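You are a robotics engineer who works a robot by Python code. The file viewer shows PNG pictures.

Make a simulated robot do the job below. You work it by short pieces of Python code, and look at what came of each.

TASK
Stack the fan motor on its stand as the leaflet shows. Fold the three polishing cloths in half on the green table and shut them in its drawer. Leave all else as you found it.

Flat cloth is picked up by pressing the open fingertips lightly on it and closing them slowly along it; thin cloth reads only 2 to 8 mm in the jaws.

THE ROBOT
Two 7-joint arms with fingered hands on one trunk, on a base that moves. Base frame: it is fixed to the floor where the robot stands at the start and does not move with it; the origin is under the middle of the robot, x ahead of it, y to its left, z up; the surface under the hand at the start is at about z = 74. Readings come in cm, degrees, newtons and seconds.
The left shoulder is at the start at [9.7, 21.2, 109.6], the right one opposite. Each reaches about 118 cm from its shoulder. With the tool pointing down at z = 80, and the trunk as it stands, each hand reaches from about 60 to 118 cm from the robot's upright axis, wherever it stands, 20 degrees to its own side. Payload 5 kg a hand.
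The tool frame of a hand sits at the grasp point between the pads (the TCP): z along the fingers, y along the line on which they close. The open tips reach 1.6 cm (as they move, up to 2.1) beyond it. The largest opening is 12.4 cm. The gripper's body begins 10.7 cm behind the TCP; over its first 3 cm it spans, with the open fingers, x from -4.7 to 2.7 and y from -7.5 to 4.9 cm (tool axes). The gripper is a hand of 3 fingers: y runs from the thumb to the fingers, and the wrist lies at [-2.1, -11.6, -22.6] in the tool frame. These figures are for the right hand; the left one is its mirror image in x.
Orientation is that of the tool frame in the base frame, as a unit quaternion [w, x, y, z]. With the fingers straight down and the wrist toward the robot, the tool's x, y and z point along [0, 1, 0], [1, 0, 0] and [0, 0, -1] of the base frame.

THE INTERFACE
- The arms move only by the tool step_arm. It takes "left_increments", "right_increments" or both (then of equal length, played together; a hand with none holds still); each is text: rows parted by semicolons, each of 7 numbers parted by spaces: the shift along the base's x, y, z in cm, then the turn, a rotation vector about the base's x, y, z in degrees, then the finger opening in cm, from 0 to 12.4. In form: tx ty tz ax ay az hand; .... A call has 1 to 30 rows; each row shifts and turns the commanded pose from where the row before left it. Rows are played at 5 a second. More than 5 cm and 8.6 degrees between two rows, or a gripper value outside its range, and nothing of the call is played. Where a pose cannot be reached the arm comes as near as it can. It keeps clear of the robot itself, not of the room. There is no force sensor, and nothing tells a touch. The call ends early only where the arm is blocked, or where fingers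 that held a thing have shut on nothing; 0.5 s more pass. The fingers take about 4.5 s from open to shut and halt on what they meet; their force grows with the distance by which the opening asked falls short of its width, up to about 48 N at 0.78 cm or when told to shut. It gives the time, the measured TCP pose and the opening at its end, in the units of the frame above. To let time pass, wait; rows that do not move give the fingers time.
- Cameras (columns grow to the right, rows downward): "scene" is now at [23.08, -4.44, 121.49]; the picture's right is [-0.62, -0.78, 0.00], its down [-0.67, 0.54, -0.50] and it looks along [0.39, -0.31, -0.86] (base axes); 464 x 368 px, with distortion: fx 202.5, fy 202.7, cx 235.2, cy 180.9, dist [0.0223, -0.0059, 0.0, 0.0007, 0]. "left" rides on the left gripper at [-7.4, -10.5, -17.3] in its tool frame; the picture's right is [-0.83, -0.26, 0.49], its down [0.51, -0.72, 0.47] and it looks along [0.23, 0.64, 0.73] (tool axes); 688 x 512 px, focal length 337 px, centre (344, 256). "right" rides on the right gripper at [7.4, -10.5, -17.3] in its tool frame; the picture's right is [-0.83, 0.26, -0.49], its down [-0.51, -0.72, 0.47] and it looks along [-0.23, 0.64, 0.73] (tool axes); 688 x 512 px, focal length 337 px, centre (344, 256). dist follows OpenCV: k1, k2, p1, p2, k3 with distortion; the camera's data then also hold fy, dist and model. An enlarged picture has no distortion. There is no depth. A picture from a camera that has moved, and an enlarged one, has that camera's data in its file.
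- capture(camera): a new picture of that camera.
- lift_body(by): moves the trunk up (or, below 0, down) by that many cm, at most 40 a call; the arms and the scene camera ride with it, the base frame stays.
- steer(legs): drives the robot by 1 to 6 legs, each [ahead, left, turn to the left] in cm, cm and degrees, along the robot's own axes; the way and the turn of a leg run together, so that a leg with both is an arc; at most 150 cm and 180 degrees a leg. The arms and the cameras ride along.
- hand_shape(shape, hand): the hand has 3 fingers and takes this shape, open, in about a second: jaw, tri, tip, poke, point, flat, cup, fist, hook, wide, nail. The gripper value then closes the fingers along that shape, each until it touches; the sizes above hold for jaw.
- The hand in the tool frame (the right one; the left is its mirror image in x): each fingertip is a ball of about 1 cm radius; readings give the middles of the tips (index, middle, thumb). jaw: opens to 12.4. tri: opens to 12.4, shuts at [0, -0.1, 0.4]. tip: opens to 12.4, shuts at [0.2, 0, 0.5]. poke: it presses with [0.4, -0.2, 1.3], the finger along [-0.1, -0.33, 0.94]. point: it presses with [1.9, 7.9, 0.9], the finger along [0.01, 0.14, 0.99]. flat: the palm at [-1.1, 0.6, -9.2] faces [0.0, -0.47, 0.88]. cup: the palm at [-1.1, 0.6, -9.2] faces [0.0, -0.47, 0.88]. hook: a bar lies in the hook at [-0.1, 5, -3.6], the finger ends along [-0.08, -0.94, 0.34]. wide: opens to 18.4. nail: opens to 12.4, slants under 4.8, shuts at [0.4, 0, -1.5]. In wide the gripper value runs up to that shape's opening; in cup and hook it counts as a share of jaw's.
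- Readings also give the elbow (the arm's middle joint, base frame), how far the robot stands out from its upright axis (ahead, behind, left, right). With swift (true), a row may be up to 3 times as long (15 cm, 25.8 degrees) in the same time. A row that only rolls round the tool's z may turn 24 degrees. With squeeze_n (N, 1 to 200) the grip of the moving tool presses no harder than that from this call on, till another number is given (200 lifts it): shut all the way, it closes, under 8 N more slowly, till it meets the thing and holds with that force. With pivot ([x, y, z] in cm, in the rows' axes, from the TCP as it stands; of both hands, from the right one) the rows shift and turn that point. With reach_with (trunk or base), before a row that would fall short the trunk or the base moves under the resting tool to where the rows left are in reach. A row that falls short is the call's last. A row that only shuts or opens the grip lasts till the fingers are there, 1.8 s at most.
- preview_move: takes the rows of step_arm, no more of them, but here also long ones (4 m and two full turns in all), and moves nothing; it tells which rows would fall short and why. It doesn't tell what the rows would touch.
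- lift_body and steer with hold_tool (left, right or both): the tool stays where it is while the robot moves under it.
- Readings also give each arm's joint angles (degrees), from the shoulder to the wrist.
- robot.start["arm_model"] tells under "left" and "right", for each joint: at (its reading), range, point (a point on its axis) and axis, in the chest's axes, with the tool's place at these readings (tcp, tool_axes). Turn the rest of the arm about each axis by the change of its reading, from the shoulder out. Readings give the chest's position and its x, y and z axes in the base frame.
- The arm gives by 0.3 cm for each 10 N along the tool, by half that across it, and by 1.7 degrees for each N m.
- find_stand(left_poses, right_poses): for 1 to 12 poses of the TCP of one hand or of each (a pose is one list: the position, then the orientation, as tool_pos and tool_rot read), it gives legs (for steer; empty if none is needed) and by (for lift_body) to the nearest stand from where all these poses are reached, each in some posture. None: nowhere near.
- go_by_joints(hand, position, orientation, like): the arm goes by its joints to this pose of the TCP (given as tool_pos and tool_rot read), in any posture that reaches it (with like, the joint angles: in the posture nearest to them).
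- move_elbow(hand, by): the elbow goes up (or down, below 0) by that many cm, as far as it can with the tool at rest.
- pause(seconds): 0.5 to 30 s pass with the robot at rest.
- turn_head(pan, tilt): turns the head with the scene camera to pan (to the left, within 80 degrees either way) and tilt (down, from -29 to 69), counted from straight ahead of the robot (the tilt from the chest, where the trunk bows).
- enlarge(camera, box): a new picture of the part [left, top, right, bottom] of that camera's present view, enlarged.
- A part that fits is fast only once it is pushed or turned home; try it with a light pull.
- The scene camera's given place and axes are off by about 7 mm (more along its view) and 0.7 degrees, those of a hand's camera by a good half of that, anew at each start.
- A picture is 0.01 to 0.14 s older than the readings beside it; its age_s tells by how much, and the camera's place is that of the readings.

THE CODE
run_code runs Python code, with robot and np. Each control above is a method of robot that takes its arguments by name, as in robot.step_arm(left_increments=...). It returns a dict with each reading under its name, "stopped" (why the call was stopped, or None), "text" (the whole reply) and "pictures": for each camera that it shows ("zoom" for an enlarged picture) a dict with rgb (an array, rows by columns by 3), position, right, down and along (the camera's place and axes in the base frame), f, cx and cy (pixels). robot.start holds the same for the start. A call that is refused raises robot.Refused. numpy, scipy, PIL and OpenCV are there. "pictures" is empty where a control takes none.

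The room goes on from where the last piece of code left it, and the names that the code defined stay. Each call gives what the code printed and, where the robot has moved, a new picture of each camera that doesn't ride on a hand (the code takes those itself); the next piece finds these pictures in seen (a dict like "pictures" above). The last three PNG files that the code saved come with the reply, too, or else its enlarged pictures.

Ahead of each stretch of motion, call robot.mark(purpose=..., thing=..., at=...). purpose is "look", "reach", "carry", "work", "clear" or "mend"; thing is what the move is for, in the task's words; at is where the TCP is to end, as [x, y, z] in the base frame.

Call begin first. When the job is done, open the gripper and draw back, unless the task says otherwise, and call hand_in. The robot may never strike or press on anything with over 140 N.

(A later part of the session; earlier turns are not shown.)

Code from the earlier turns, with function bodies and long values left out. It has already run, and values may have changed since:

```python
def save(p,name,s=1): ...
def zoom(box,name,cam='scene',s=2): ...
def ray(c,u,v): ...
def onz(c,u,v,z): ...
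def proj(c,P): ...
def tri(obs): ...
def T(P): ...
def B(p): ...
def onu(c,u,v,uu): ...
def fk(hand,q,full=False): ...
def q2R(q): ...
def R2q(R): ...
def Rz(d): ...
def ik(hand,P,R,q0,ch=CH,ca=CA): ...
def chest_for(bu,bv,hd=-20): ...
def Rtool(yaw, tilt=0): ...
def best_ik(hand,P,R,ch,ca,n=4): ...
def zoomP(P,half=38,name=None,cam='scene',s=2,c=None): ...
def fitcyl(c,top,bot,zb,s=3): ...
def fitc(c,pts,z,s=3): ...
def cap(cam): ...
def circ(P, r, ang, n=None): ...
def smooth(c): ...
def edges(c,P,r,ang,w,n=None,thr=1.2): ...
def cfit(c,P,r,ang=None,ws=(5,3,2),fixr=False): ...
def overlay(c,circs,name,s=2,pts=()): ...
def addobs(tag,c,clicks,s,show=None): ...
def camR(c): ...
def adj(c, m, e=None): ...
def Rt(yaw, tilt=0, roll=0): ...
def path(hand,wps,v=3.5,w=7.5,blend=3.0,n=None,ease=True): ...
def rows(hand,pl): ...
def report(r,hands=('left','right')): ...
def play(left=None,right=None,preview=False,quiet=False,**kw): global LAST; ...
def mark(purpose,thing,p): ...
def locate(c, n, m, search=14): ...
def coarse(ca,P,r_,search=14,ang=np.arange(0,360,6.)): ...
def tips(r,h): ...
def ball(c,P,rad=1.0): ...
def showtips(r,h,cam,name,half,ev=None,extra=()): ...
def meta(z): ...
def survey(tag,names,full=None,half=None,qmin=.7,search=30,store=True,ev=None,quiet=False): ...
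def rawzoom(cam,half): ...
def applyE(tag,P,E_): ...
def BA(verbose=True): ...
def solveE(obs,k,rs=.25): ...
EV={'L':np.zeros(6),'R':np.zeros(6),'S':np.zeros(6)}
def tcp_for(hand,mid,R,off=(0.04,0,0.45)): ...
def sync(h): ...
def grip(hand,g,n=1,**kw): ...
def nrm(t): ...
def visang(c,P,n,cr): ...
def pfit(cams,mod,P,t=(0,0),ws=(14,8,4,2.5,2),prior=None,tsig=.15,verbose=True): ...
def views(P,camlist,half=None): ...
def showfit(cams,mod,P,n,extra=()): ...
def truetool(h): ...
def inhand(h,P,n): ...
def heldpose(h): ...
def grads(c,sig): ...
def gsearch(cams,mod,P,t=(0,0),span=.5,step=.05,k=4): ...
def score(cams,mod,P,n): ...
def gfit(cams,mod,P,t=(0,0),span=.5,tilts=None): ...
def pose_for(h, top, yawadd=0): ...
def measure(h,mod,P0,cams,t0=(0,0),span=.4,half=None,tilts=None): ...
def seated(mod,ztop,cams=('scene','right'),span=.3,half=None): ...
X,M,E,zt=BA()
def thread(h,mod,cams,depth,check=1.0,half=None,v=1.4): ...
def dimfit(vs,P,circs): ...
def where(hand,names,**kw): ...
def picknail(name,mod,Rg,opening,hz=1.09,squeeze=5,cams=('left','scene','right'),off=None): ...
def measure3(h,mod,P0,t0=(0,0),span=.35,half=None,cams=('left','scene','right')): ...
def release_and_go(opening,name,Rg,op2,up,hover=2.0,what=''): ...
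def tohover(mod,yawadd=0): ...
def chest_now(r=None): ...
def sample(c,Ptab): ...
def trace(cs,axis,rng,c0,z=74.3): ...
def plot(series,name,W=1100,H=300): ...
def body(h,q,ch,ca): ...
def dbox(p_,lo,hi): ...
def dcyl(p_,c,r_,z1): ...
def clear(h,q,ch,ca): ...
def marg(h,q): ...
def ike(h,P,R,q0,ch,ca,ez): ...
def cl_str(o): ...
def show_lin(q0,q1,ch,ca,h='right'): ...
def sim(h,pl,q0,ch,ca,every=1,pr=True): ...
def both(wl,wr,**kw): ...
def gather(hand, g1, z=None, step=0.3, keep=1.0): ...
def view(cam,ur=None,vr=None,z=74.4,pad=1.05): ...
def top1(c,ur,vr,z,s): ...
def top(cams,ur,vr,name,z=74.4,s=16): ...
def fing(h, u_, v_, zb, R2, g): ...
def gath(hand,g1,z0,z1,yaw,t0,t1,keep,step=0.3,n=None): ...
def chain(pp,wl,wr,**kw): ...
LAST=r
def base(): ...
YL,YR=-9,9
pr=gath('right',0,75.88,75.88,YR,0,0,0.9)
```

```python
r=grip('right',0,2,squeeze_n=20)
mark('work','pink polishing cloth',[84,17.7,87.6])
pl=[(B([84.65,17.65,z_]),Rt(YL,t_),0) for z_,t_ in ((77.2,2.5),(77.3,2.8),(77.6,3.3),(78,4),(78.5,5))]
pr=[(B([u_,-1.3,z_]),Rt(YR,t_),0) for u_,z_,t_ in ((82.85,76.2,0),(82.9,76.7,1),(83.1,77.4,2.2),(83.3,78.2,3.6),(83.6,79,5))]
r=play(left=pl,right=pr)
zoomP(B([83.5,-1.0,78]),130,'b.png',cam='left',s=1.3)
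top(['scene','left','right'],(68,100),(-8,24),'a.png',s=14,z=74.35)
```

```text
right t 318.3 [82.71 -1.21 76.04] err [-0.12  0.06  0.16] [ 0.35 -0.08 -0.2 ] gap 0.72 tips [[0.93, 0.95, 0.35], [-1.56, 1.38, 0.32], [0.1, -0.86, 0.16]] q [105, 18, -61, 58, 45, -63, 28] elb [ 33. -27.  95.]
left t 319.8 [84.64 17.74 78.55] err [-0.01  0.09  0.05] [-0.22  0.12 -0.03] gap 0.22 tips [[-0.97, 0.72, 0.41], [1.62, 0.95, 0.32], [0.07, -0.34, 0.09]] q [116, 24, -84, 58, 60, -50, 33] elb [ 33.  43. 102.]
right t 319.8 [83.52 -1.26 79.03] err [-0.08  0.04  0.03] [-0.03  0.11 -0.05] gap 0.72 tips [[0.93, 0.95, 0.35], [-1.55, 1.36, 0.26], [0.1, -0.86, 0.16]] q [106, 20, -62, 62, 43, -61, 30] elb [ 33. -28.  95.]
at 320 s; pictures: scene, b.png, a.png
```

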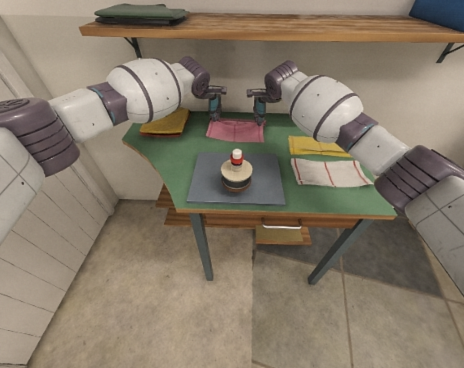

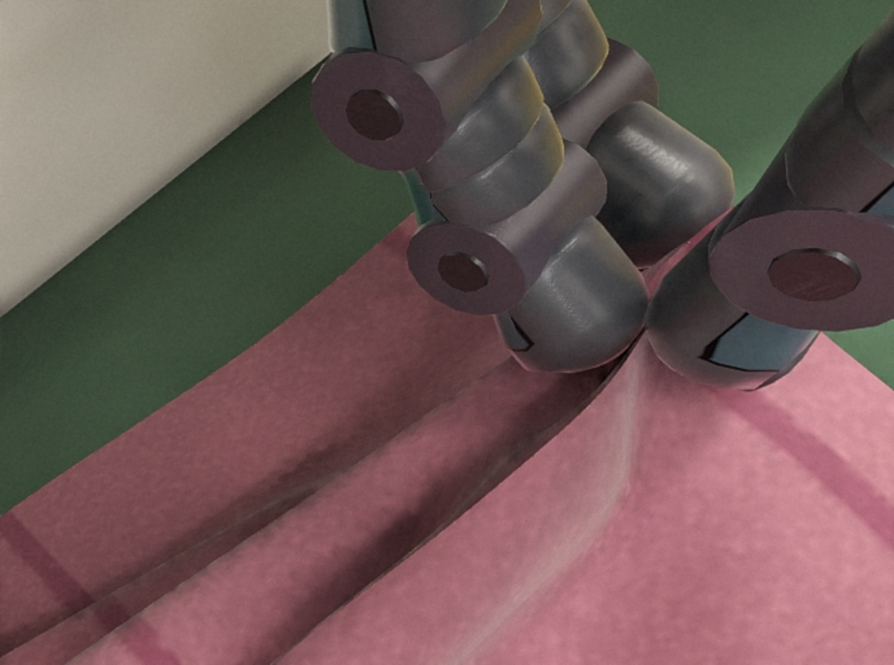

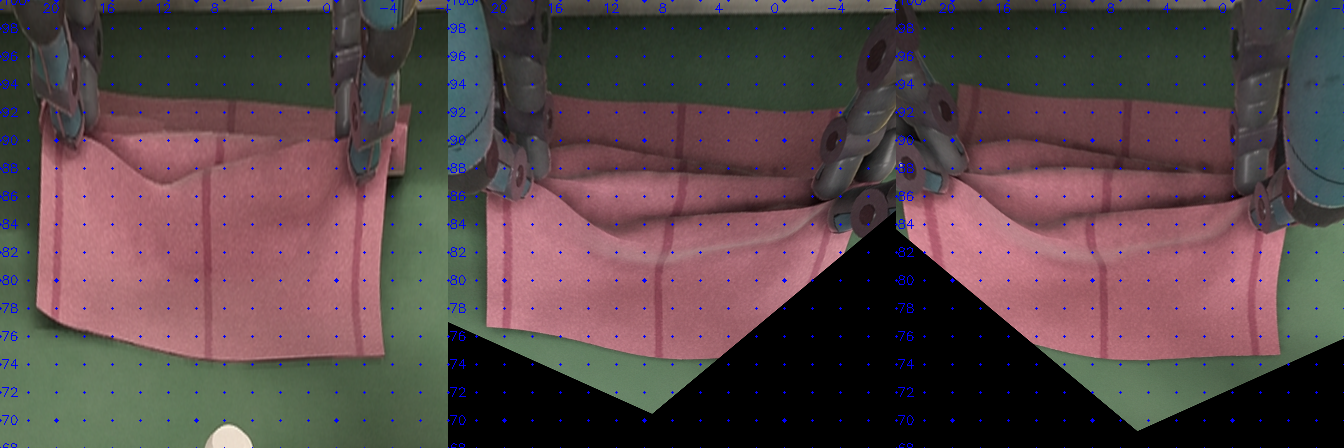

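```python
pp=both([([84.7,17.65,81.5],Rt(YL,14),0),([84.5,17.65,85],Rt(YL,23),0),([84.3,17.65,88.0],Rt(YL,28),0)],
        [([84.0,-1.4,81.9],Rt(YR,14),0),([84.1,-1.5,85.4],Rt(YR,23),0),([84.1,-1.5,88.4],Rt(YR,28),0)],v=1.1,w=3,blend=1)
ch,ca=chest_now()
for h in pp: sim(h,pp[h],LAST[h+'_joint angles'],ch,ca,pr=False)
r=play(**pp)
zs=adj(zoomP(B([84,8,80]),42,'a.png',s=2.2),M['S'])
cl=view('left'); cr=view('right'); save(cl,'b.png',1.4); save(cr,'c.png',1.4)
```

```text
left {'shelf': (5.0, 'wrist'), 'wall': (13.2, 'hand'), 'motor': (15.6, 'cam'), 'table': (8.7, 'thumb')} [114.  33. -80.  78.  31. -43.  56.] e0.0
right {'shelf': (4.8, 'wrist'), 'wall': (14.2, 'hand'), 'motor': (15.2, 'cam'), 'table': (9.2, 'thumb')} [102.  27. -58.  79.  24. -51.  44.] e0.0
left t 322.4 [84.34 17.74 88.04] err [0.04 0.09 0.04] [ 0.06  0.19 -0.1 ] gap 0.18 tips [[-0.97, 0.72, 0.41], [1.62, 0.95, 0.32], [0.07, -0.34, 0.09]] q [116, 33, -82, 78, 32, -42, 57] elb [ 30.  51. 103.]
right t 322.4 [83.98 -1.47 88.47] err [-0.12  0.03  0.07] [ 0.02  0.38 -0.19] gap 0.72 tips [[0.93, 0.95, 0.35], [-1.55, 1.36, 0.26], [0.1, -0.86, 0.16]] q [102, 27, -58, 79, 24, -52, 44] elb [ 30. -34.  93.]
at 324 s; pictures: scene, a.png, b.png, c.png
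```

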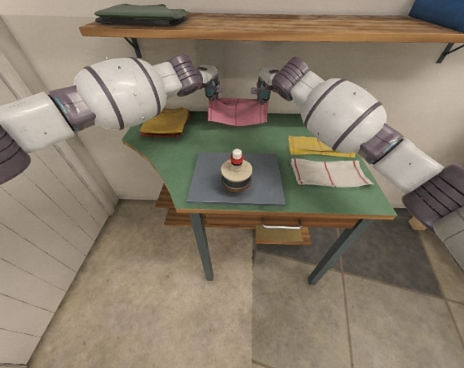

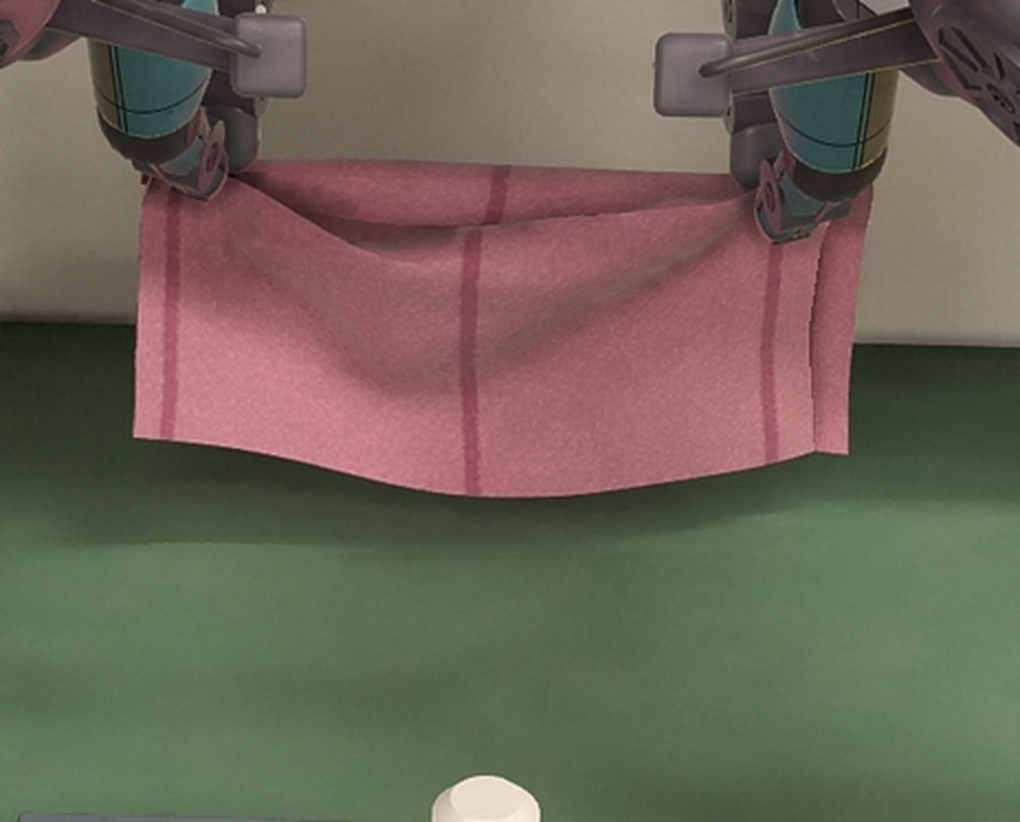

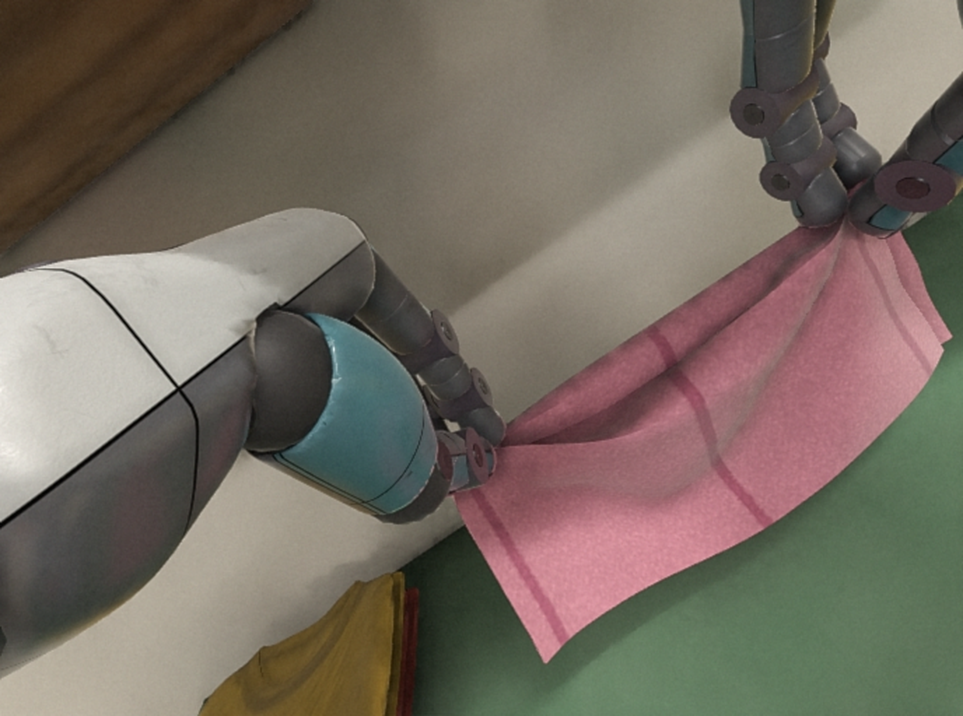

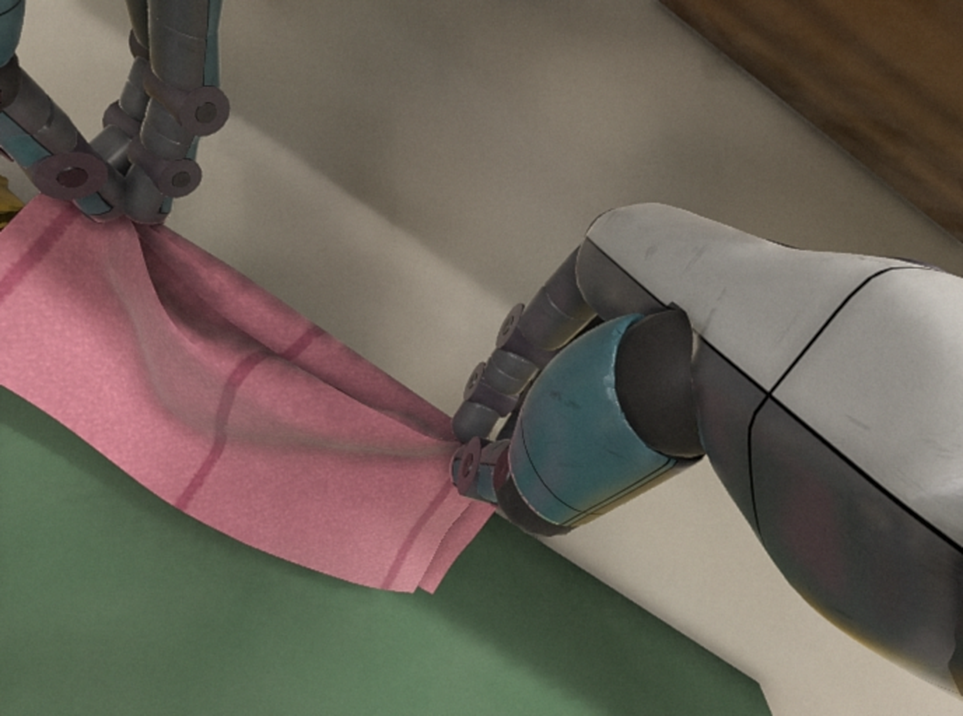

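```python
for n_,obs in dict(L=[(cl,561/1.4,641/1.4),(zs,168/2.2,440/2.2)],Mi=[(cl,765/1.4,526/1.4),(cr,181/1.4,508/1.4),(zs,473/2.2,495/2.2)],R=[(cl,929/1.4,370/1.4),(cr,386/1.4,589/1.4),(zs,772/2.2,461/2.2)],farR=[(cl,951/1.4,339/1.4),(cr,433/1.4,594/1.4),(zs,848/2.2,454/2.2)]).items():
    P_,e_=tri(obs); print(n_,T(P_),e_)
```

```text
L [80.32 19.05 80.08] [0.05, 0.05]
Mi [82.02  8.65 77.31] [0.02, 0.01, 0.03]
R [83.61 -1.94 78.14] [0.14, 0.07, 0.09]
farR [85.35 -4.77 77.47] [0.08, 0.11, 0.04]
at 324 s; pictures: none, as the robot has not moved
```

```python
mark('carry','pink polishing cloth',[73.4,17.65,76.1])
W=[(87.8,85.0,30),(85,83.9,24),(80.5,82.6,17),(76.8,80,12),(74.4,77.3,9),(73.4,76.05,8)]
pp=both([([u_,17.65,z_],Rt(YL,t_),0) for u_,z_,t_ in W],[([u_-0.2,-1.5,z_+0.5],Rt(YR,t_),0) for u_,z_,t_ in W],v=1.0,w=3,blend=0.8)
for h in pp: sim(h,pp[h],LAST[h+'_joint angles'],ch,ca,pr=False)
r=play(**pp)
top(['scene','left','right'],(64,90),(-8,24),'a.png',s=14,z=74.6)
save(cap('left'),'b.png',1.3); save(cap('right'),'c.png',1.3)
```

```text
left {'shelf': (6.2, 'wrist'), 'wall': (13.6, 'hand'), 'motor': (7.7, 'cam'), 'table': (5.7, 'thumb')} [114.  37. -87.  86.  46. -53.  53.] e0.0
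right {'shelf': (6.0, 'wrist'), 'wall': (13.8, 'hand'), 'motor': (7.1, 'cam'), 'table': (6.2, 'thumb')} [ 97.  30. -61.  87.  35. -66.  43.] e0.0
left t 328.8 [73.39 17.71 76.2 ] err [-0.01  0.06  0.15] [-0.16 -0.14 -0.17] gap 0.18 tips [[-0.97, 0.72, 0.41], [1.62, 0.95, 0.32], [0.07, -0.34, 0.09]] q [114, 37, -87, 86, 46, -53, 53] elb [ 28.  53. 101.]
right t 328.8 [73.05 -1.39 76.65] err [-0.15  0.11  0.1 ] [ 0.22 -0.01 -0.21] gap 0.72 tips [[0.93, 0.95, 0.35], [-1.48, 1.3, 0.26], [0.1, -0.86, 0.16]] q [98, 30, -62, 87, 35, -66, 44] elb [ 28. -37.  91.]
at 329 s; pictures: scene, a.png, b.png, c.png
```

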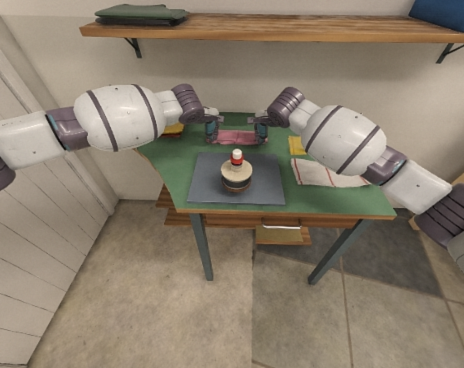

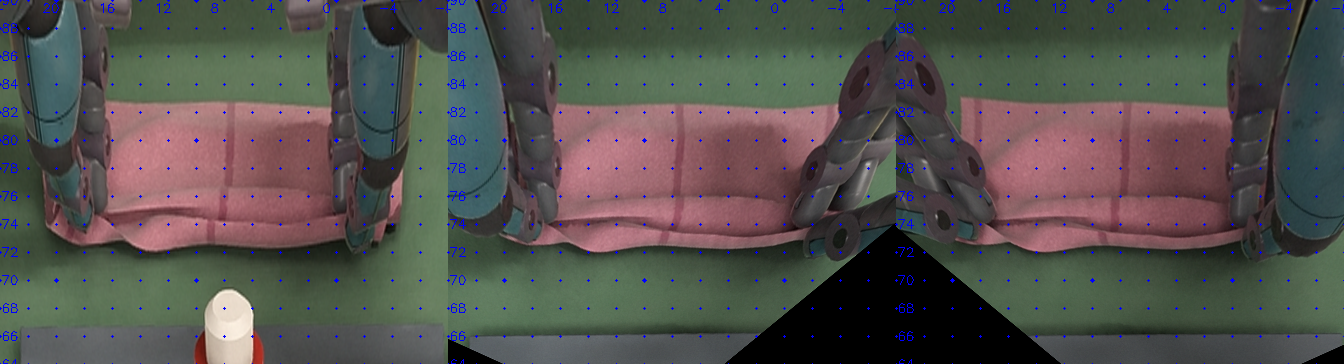

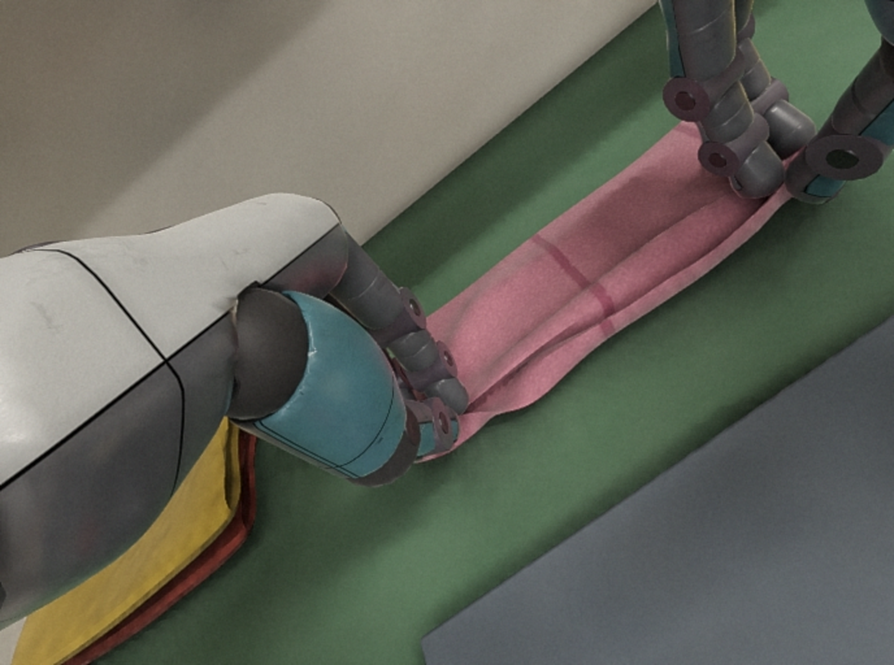

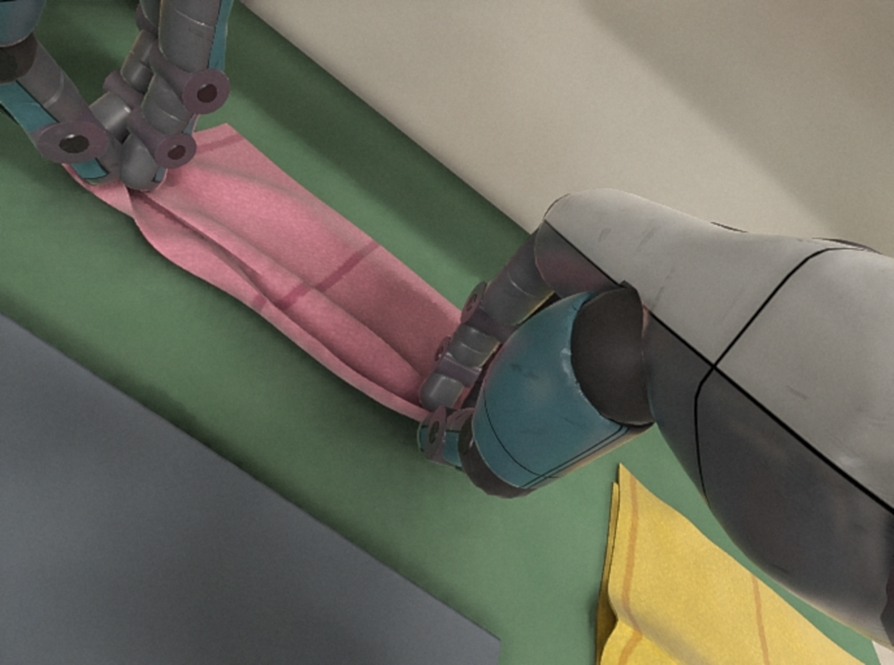

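```python
zoomP(B([77,15,75]),125,'a.png',cam='right',s=1.5); zoomP(B([76,17,75]),125,'b.png',cam='left',s=1.5); zoomP(B([77,8,75]),36,'c.png',cam='scene',s=2.2)
```

```text
at 329 s; pictures: a.png, b.png, c.png
```

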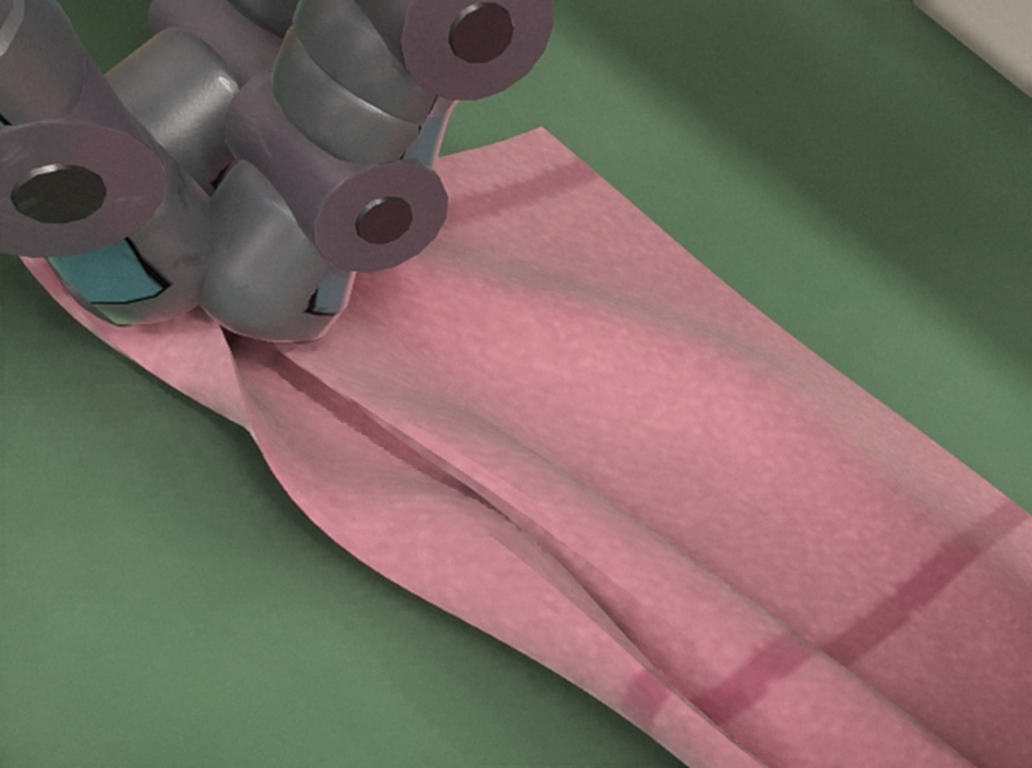

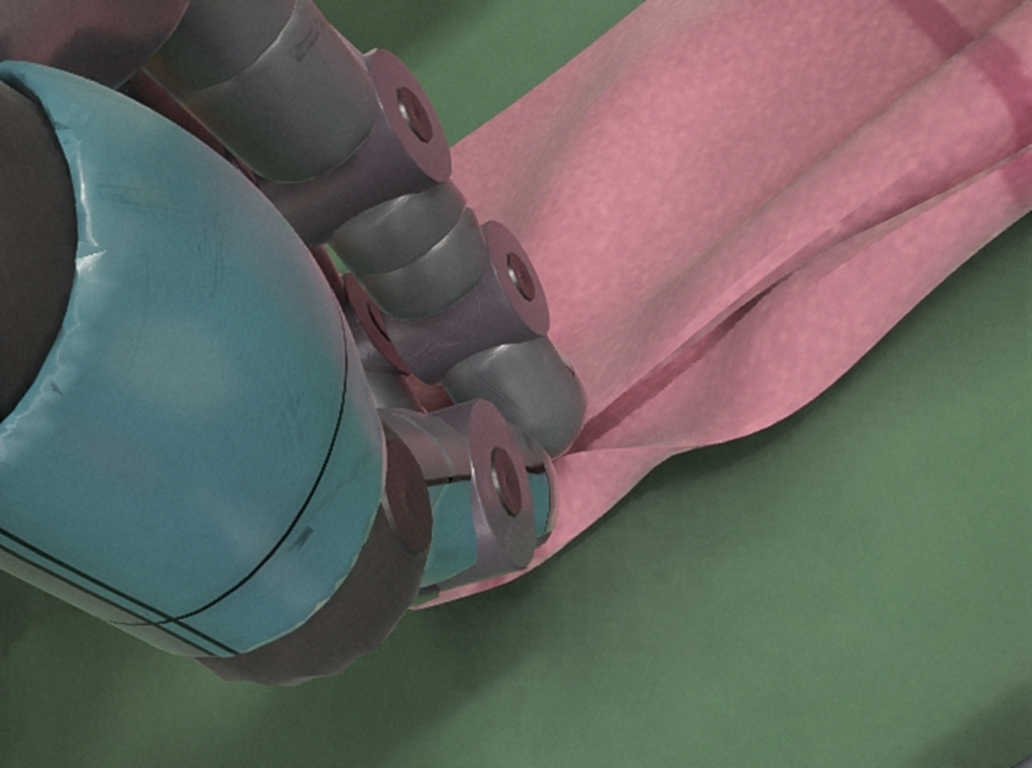

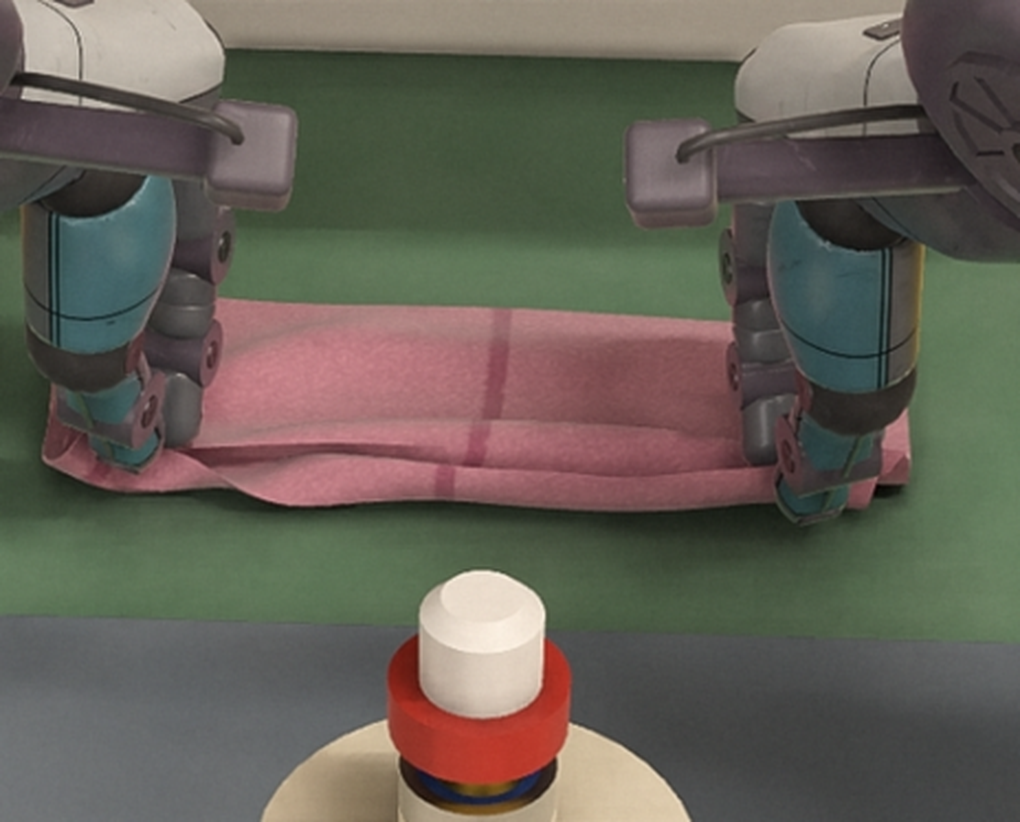

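```python
mark('mend','pink polishing cloth',[70,17.65,83])
pp=both([([72.5,17.65,79],Rt(YL,8),0),([70,17.65,82.5],Rt(YL,8),0)],[([72.3,-1.5,79.5],Rt(YR,8),0),([69.8,-1.5,83],Rt(YR,8),0)],v=1.1,w=3,blend=1)
for h in pp: sim(h,pp[h],LAST[h+'_joint angles'],ch,ca,pr=False)
r=play(**pp)
zoomP(B([73,8,78]),42,'a.png',cam='scene',s=2.2)
save(cap('left'),'b.png',1.3); save(cap('right'),'c.png',1.3)
```

```text
left {'shelf': (12.3, 'wrist'), 'wall': (24.8, 'hand'), 'motor': (7.7, 'cam'), 'table': (6.2, 'thumb')} [117.  40. -86.  94.  48. -59.  55.] e0.0
right {'shelf': (12.1, 'wrist'), 'wall': (25.0, 'hand'), 'motor': (7.1, 'cam'), 'table': (6.7, 'thumb')} [100.  33. -61.  95.  38. -73.  45.] e0.0
left t 331.0 [70.   17.73 82.56] err [-0.    0.08  0.06] [-0.16 -0.14 -0.17] gap 0.18 tips [[-0.97, 0.72, 0.41], [1.62, 0.95, 0.32], [0.07, -0.34, 0.09]] q [117, 40, -86, 94, 48, -59, 55] elb [ 27.  55. 104.]
right t 331.0 [69.73 -1.39 83.06] err [-0.07  0.11  0.06] [ 0.22 -0.01 -0.21] gap 0.72 tips [[0.93, 0.95, 0.35], [-1.48, 1.3, 0.26], [0.1, -0.86, 0.16]] q [100, 33, -60, 95, 38, -73, 45] elb [ 28. -38.  93.]
at 331 s; pictures: scene, a.png, b.png, c.png
```

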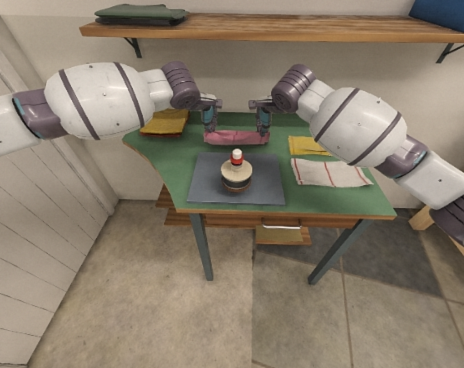

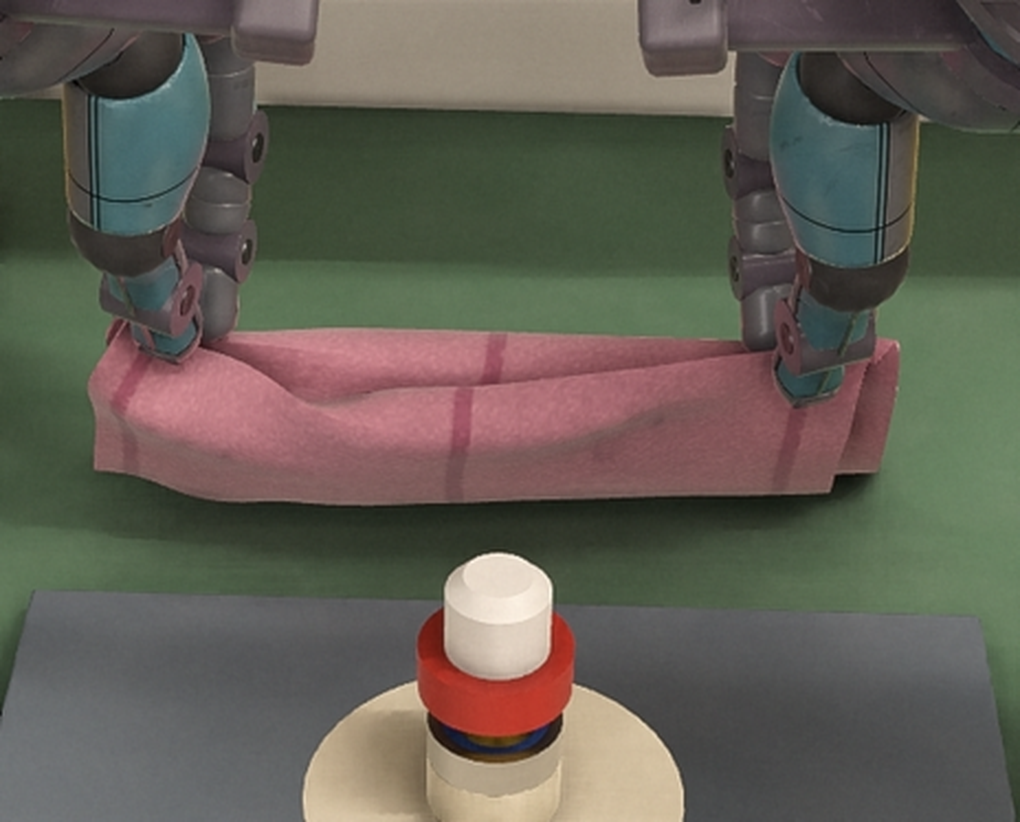

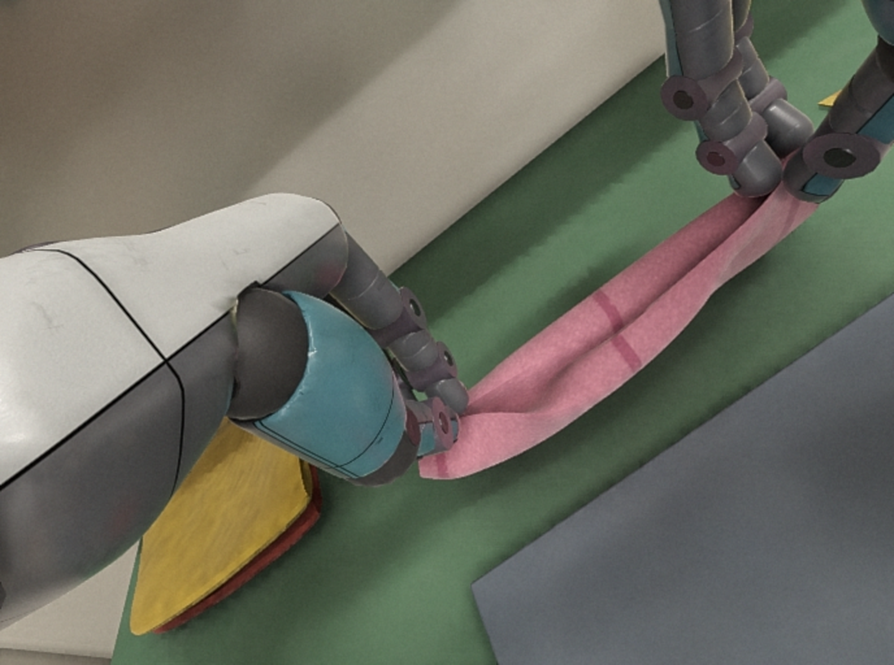

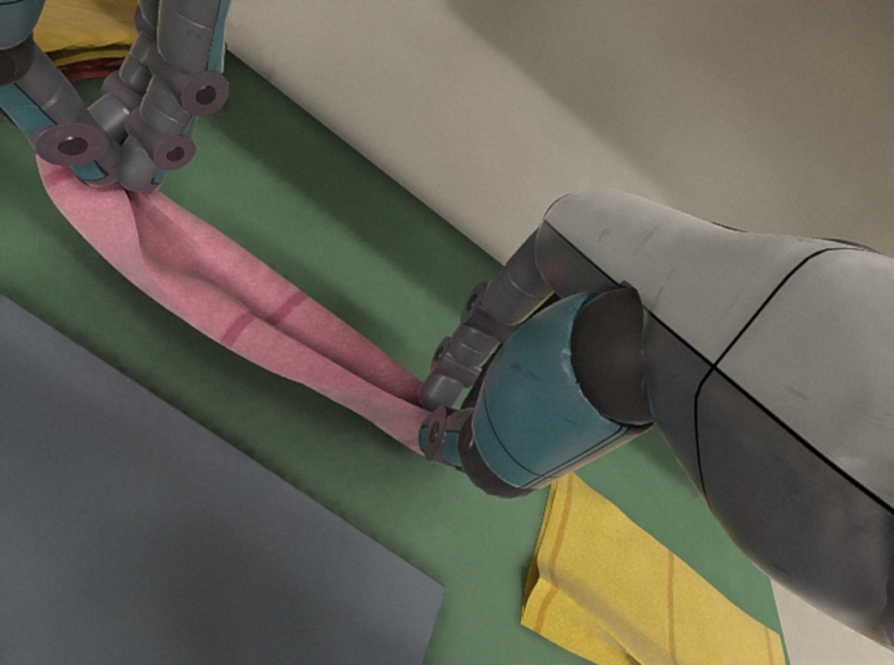

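```python
mark('mend','pink polishing cloth',[80,17.65,76.1])
W=[(68.5,85.8,6),(67.3,87.8,3),(67.8,85.4,2),(73,84.2,4),(76.5,81.3,3),(79,77.8,0),(80,76.1,-6)]
pp=both([([u_,17.65,z_],Rt(YL,t_),0) for u_,z_,t_ in W],[([u_-0.2,-1.5,z_+0.5],Rt(YR,t_),0) for u_,z_,t_ in W],v=1.0,w=3,blend=0.6)
for h in pp: sim(h,pp[h],LAST[h+'_joint angles'],ch,ca,pr=False)
r=play(**pp)
top(['scene','left','right'],(64,90),(-8,24),'a.png',s=14,z=74.6)
zoomP(B([75,8,75]),38,'b.png',cam='scene',s=2.2)
```

```text
left {'shelf': (5.3, 'wrist'), 'wall': (16.1, 'hand'), 'motor': (9.1, 'cam'), 'table': (5.8, 'hand')} [117.  24. -85.  59.  67. -59.  30.] e0.0
right {'shelf': (4.9, 'wrist'), 'wall': (16.3, 'hand'), 'motor': (9.0, 'cam'), 'table': (6.3, 'hand')} [106.  19. -61.  60.  49. -71.  27.] e0.0
left t 337.5 [79.99 17.66 76.3 ] err [-0.01  0.01  0.2 ] [-0.12 -0.06  0.05] gap 0.18 tips [[-0.97, 0.72, 0.41], [1.62, 0.95, 0.32], [0.07, -0.34, 0.09]] q [117, 24, -85, 59, 67, -60, 30] elb [ 33.  43. 103.]
right t 337.5 [79.78 -1.54 76.63] err [-0.02 -0.04  0.03] [0.24 0.09 0.26] gap 0.72 tips [[0.93, 0.95, 0.35], [-1.48, 1.3, 0.26], [0.1, -0.86, 0.16]] q [106, 19, -62, 60, 50, -70, 27] elb [ 33. -28.  96.]
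at 338 s; pictures: scene, a.png, b.png
```

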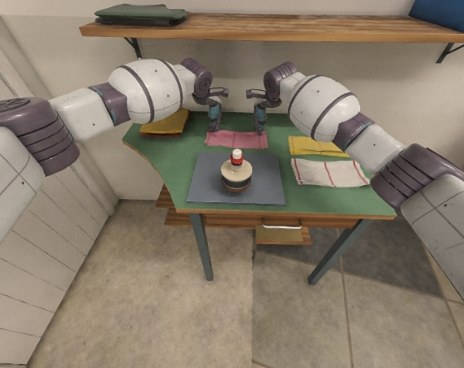

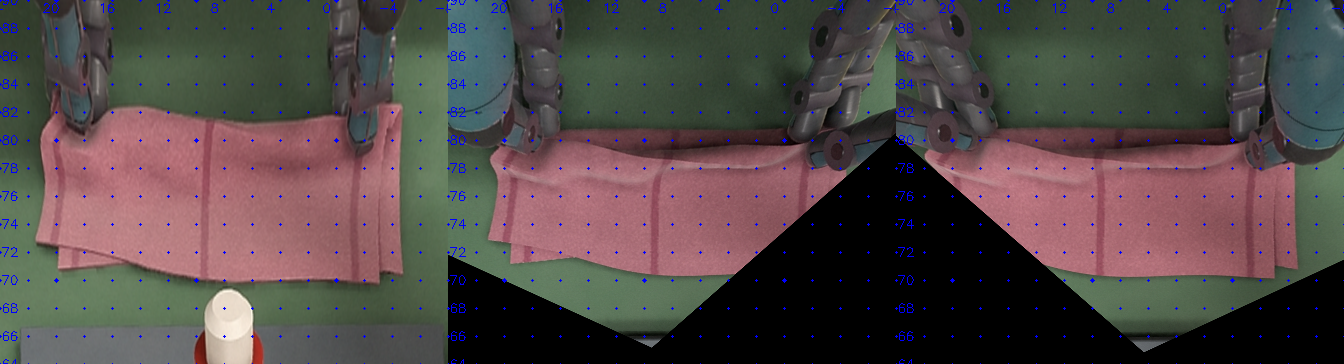

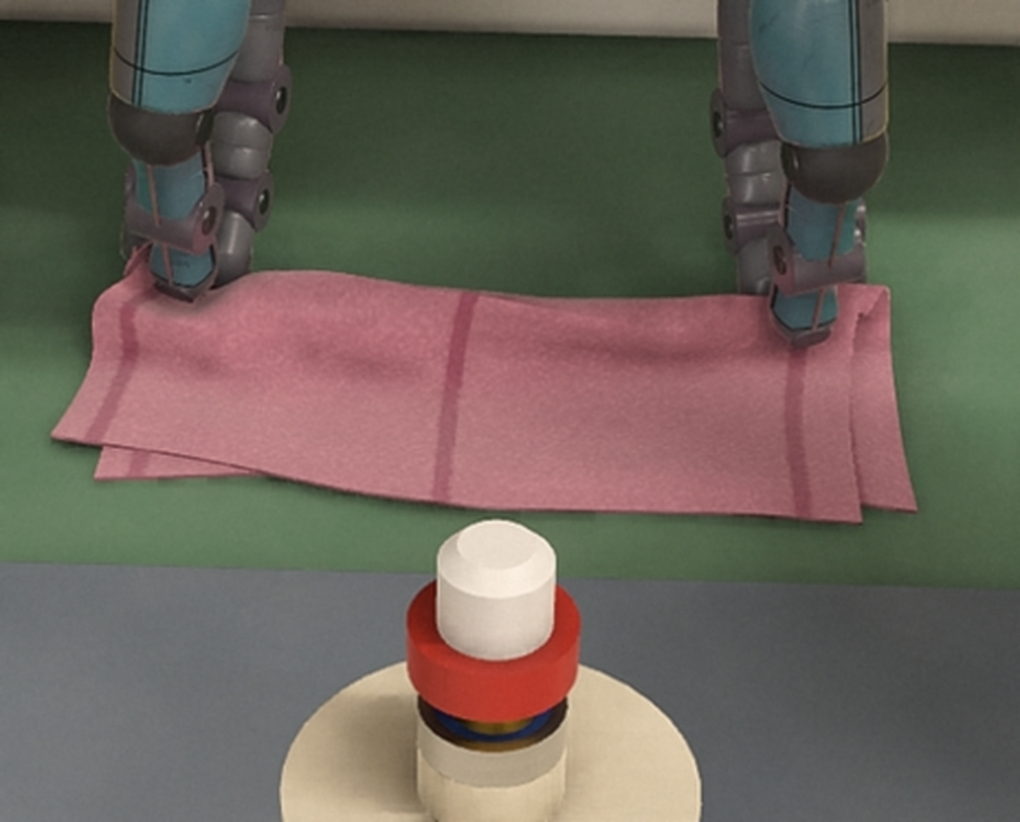

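```python
mark('clear','pink polishing cloth',[79,17.65,80])
pp=both([([80.3,17.65,76.5],Rt(YL,-5),2.2),([80.5,17.65,77.3],Rt(YL,-2),4.0),([79.5,17.65,80],Rt(YL,5),5)],
        [([80.1,-1.5,77],Rt(YR,-5),2.2),([80.3,-1.5,77.8],Rt(YR,-2),4.0),([79.3,-1.5,80.5],Rt(YR,5),5)],v=0.7,w=1.2,blend=0.4)
for h in pp: sim(h,pp[h],LAST[h+'_joint angles'],ch,ca,pr=False)
r=play(**pp)
top(['scene','left','right'],(64,90),(-8,24),'a.png',s=14,z=74.6)
zoomP(B([76,8,76]),38,'b.png',cam='scene',s=2.2); save(cap('right'),'c.png',1.4)
```

```text
left {'shelf': (5.0, 'wrist'), 'wall': (16.0, 'hand'), 'motor': (15.3, 'cam'), 'table': (6.0, 'hand')} [117.  30. -85.  72.  56. -54.  41.] e0.0
right {'shelf': (4.6, 'wrist'), 'wall': (16.2, 'hand'), 'motor': (15.0, 'cam'), 'table': (6.5, 'hand')} [104.  25. -61.  73.  42. -66.  35.] e0.0
left t 340.2 [79.54 17.77 79.98] err [ 0.04  0.12 -0.02] [0.25 0.17 0.25] gap 4.68 tips [[-0.85, 3.34, 0.44], [1.64, 3.55, 0.47], [0.02, -3.48, 0.38]] q [118, 30, -86, 72, 57, -54, 42] elb [ 31.  48. 104.]
right t 340.2 [79.28 -1.59 80.52] err [-0.02 -0.09  0.02] [-0.19  0.07  0.03] gap 4.72 tips [[0.75, 3.48, 0.49], [-1.51, 3.32, 0.47], [-0.07, -3.48, 0.39]] q [104, 24, -61, 73, 42, -66, 35] elb [ 31. -32.  94.]
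at 340 s; pictures: scene, a.png, b.png, c.png
```

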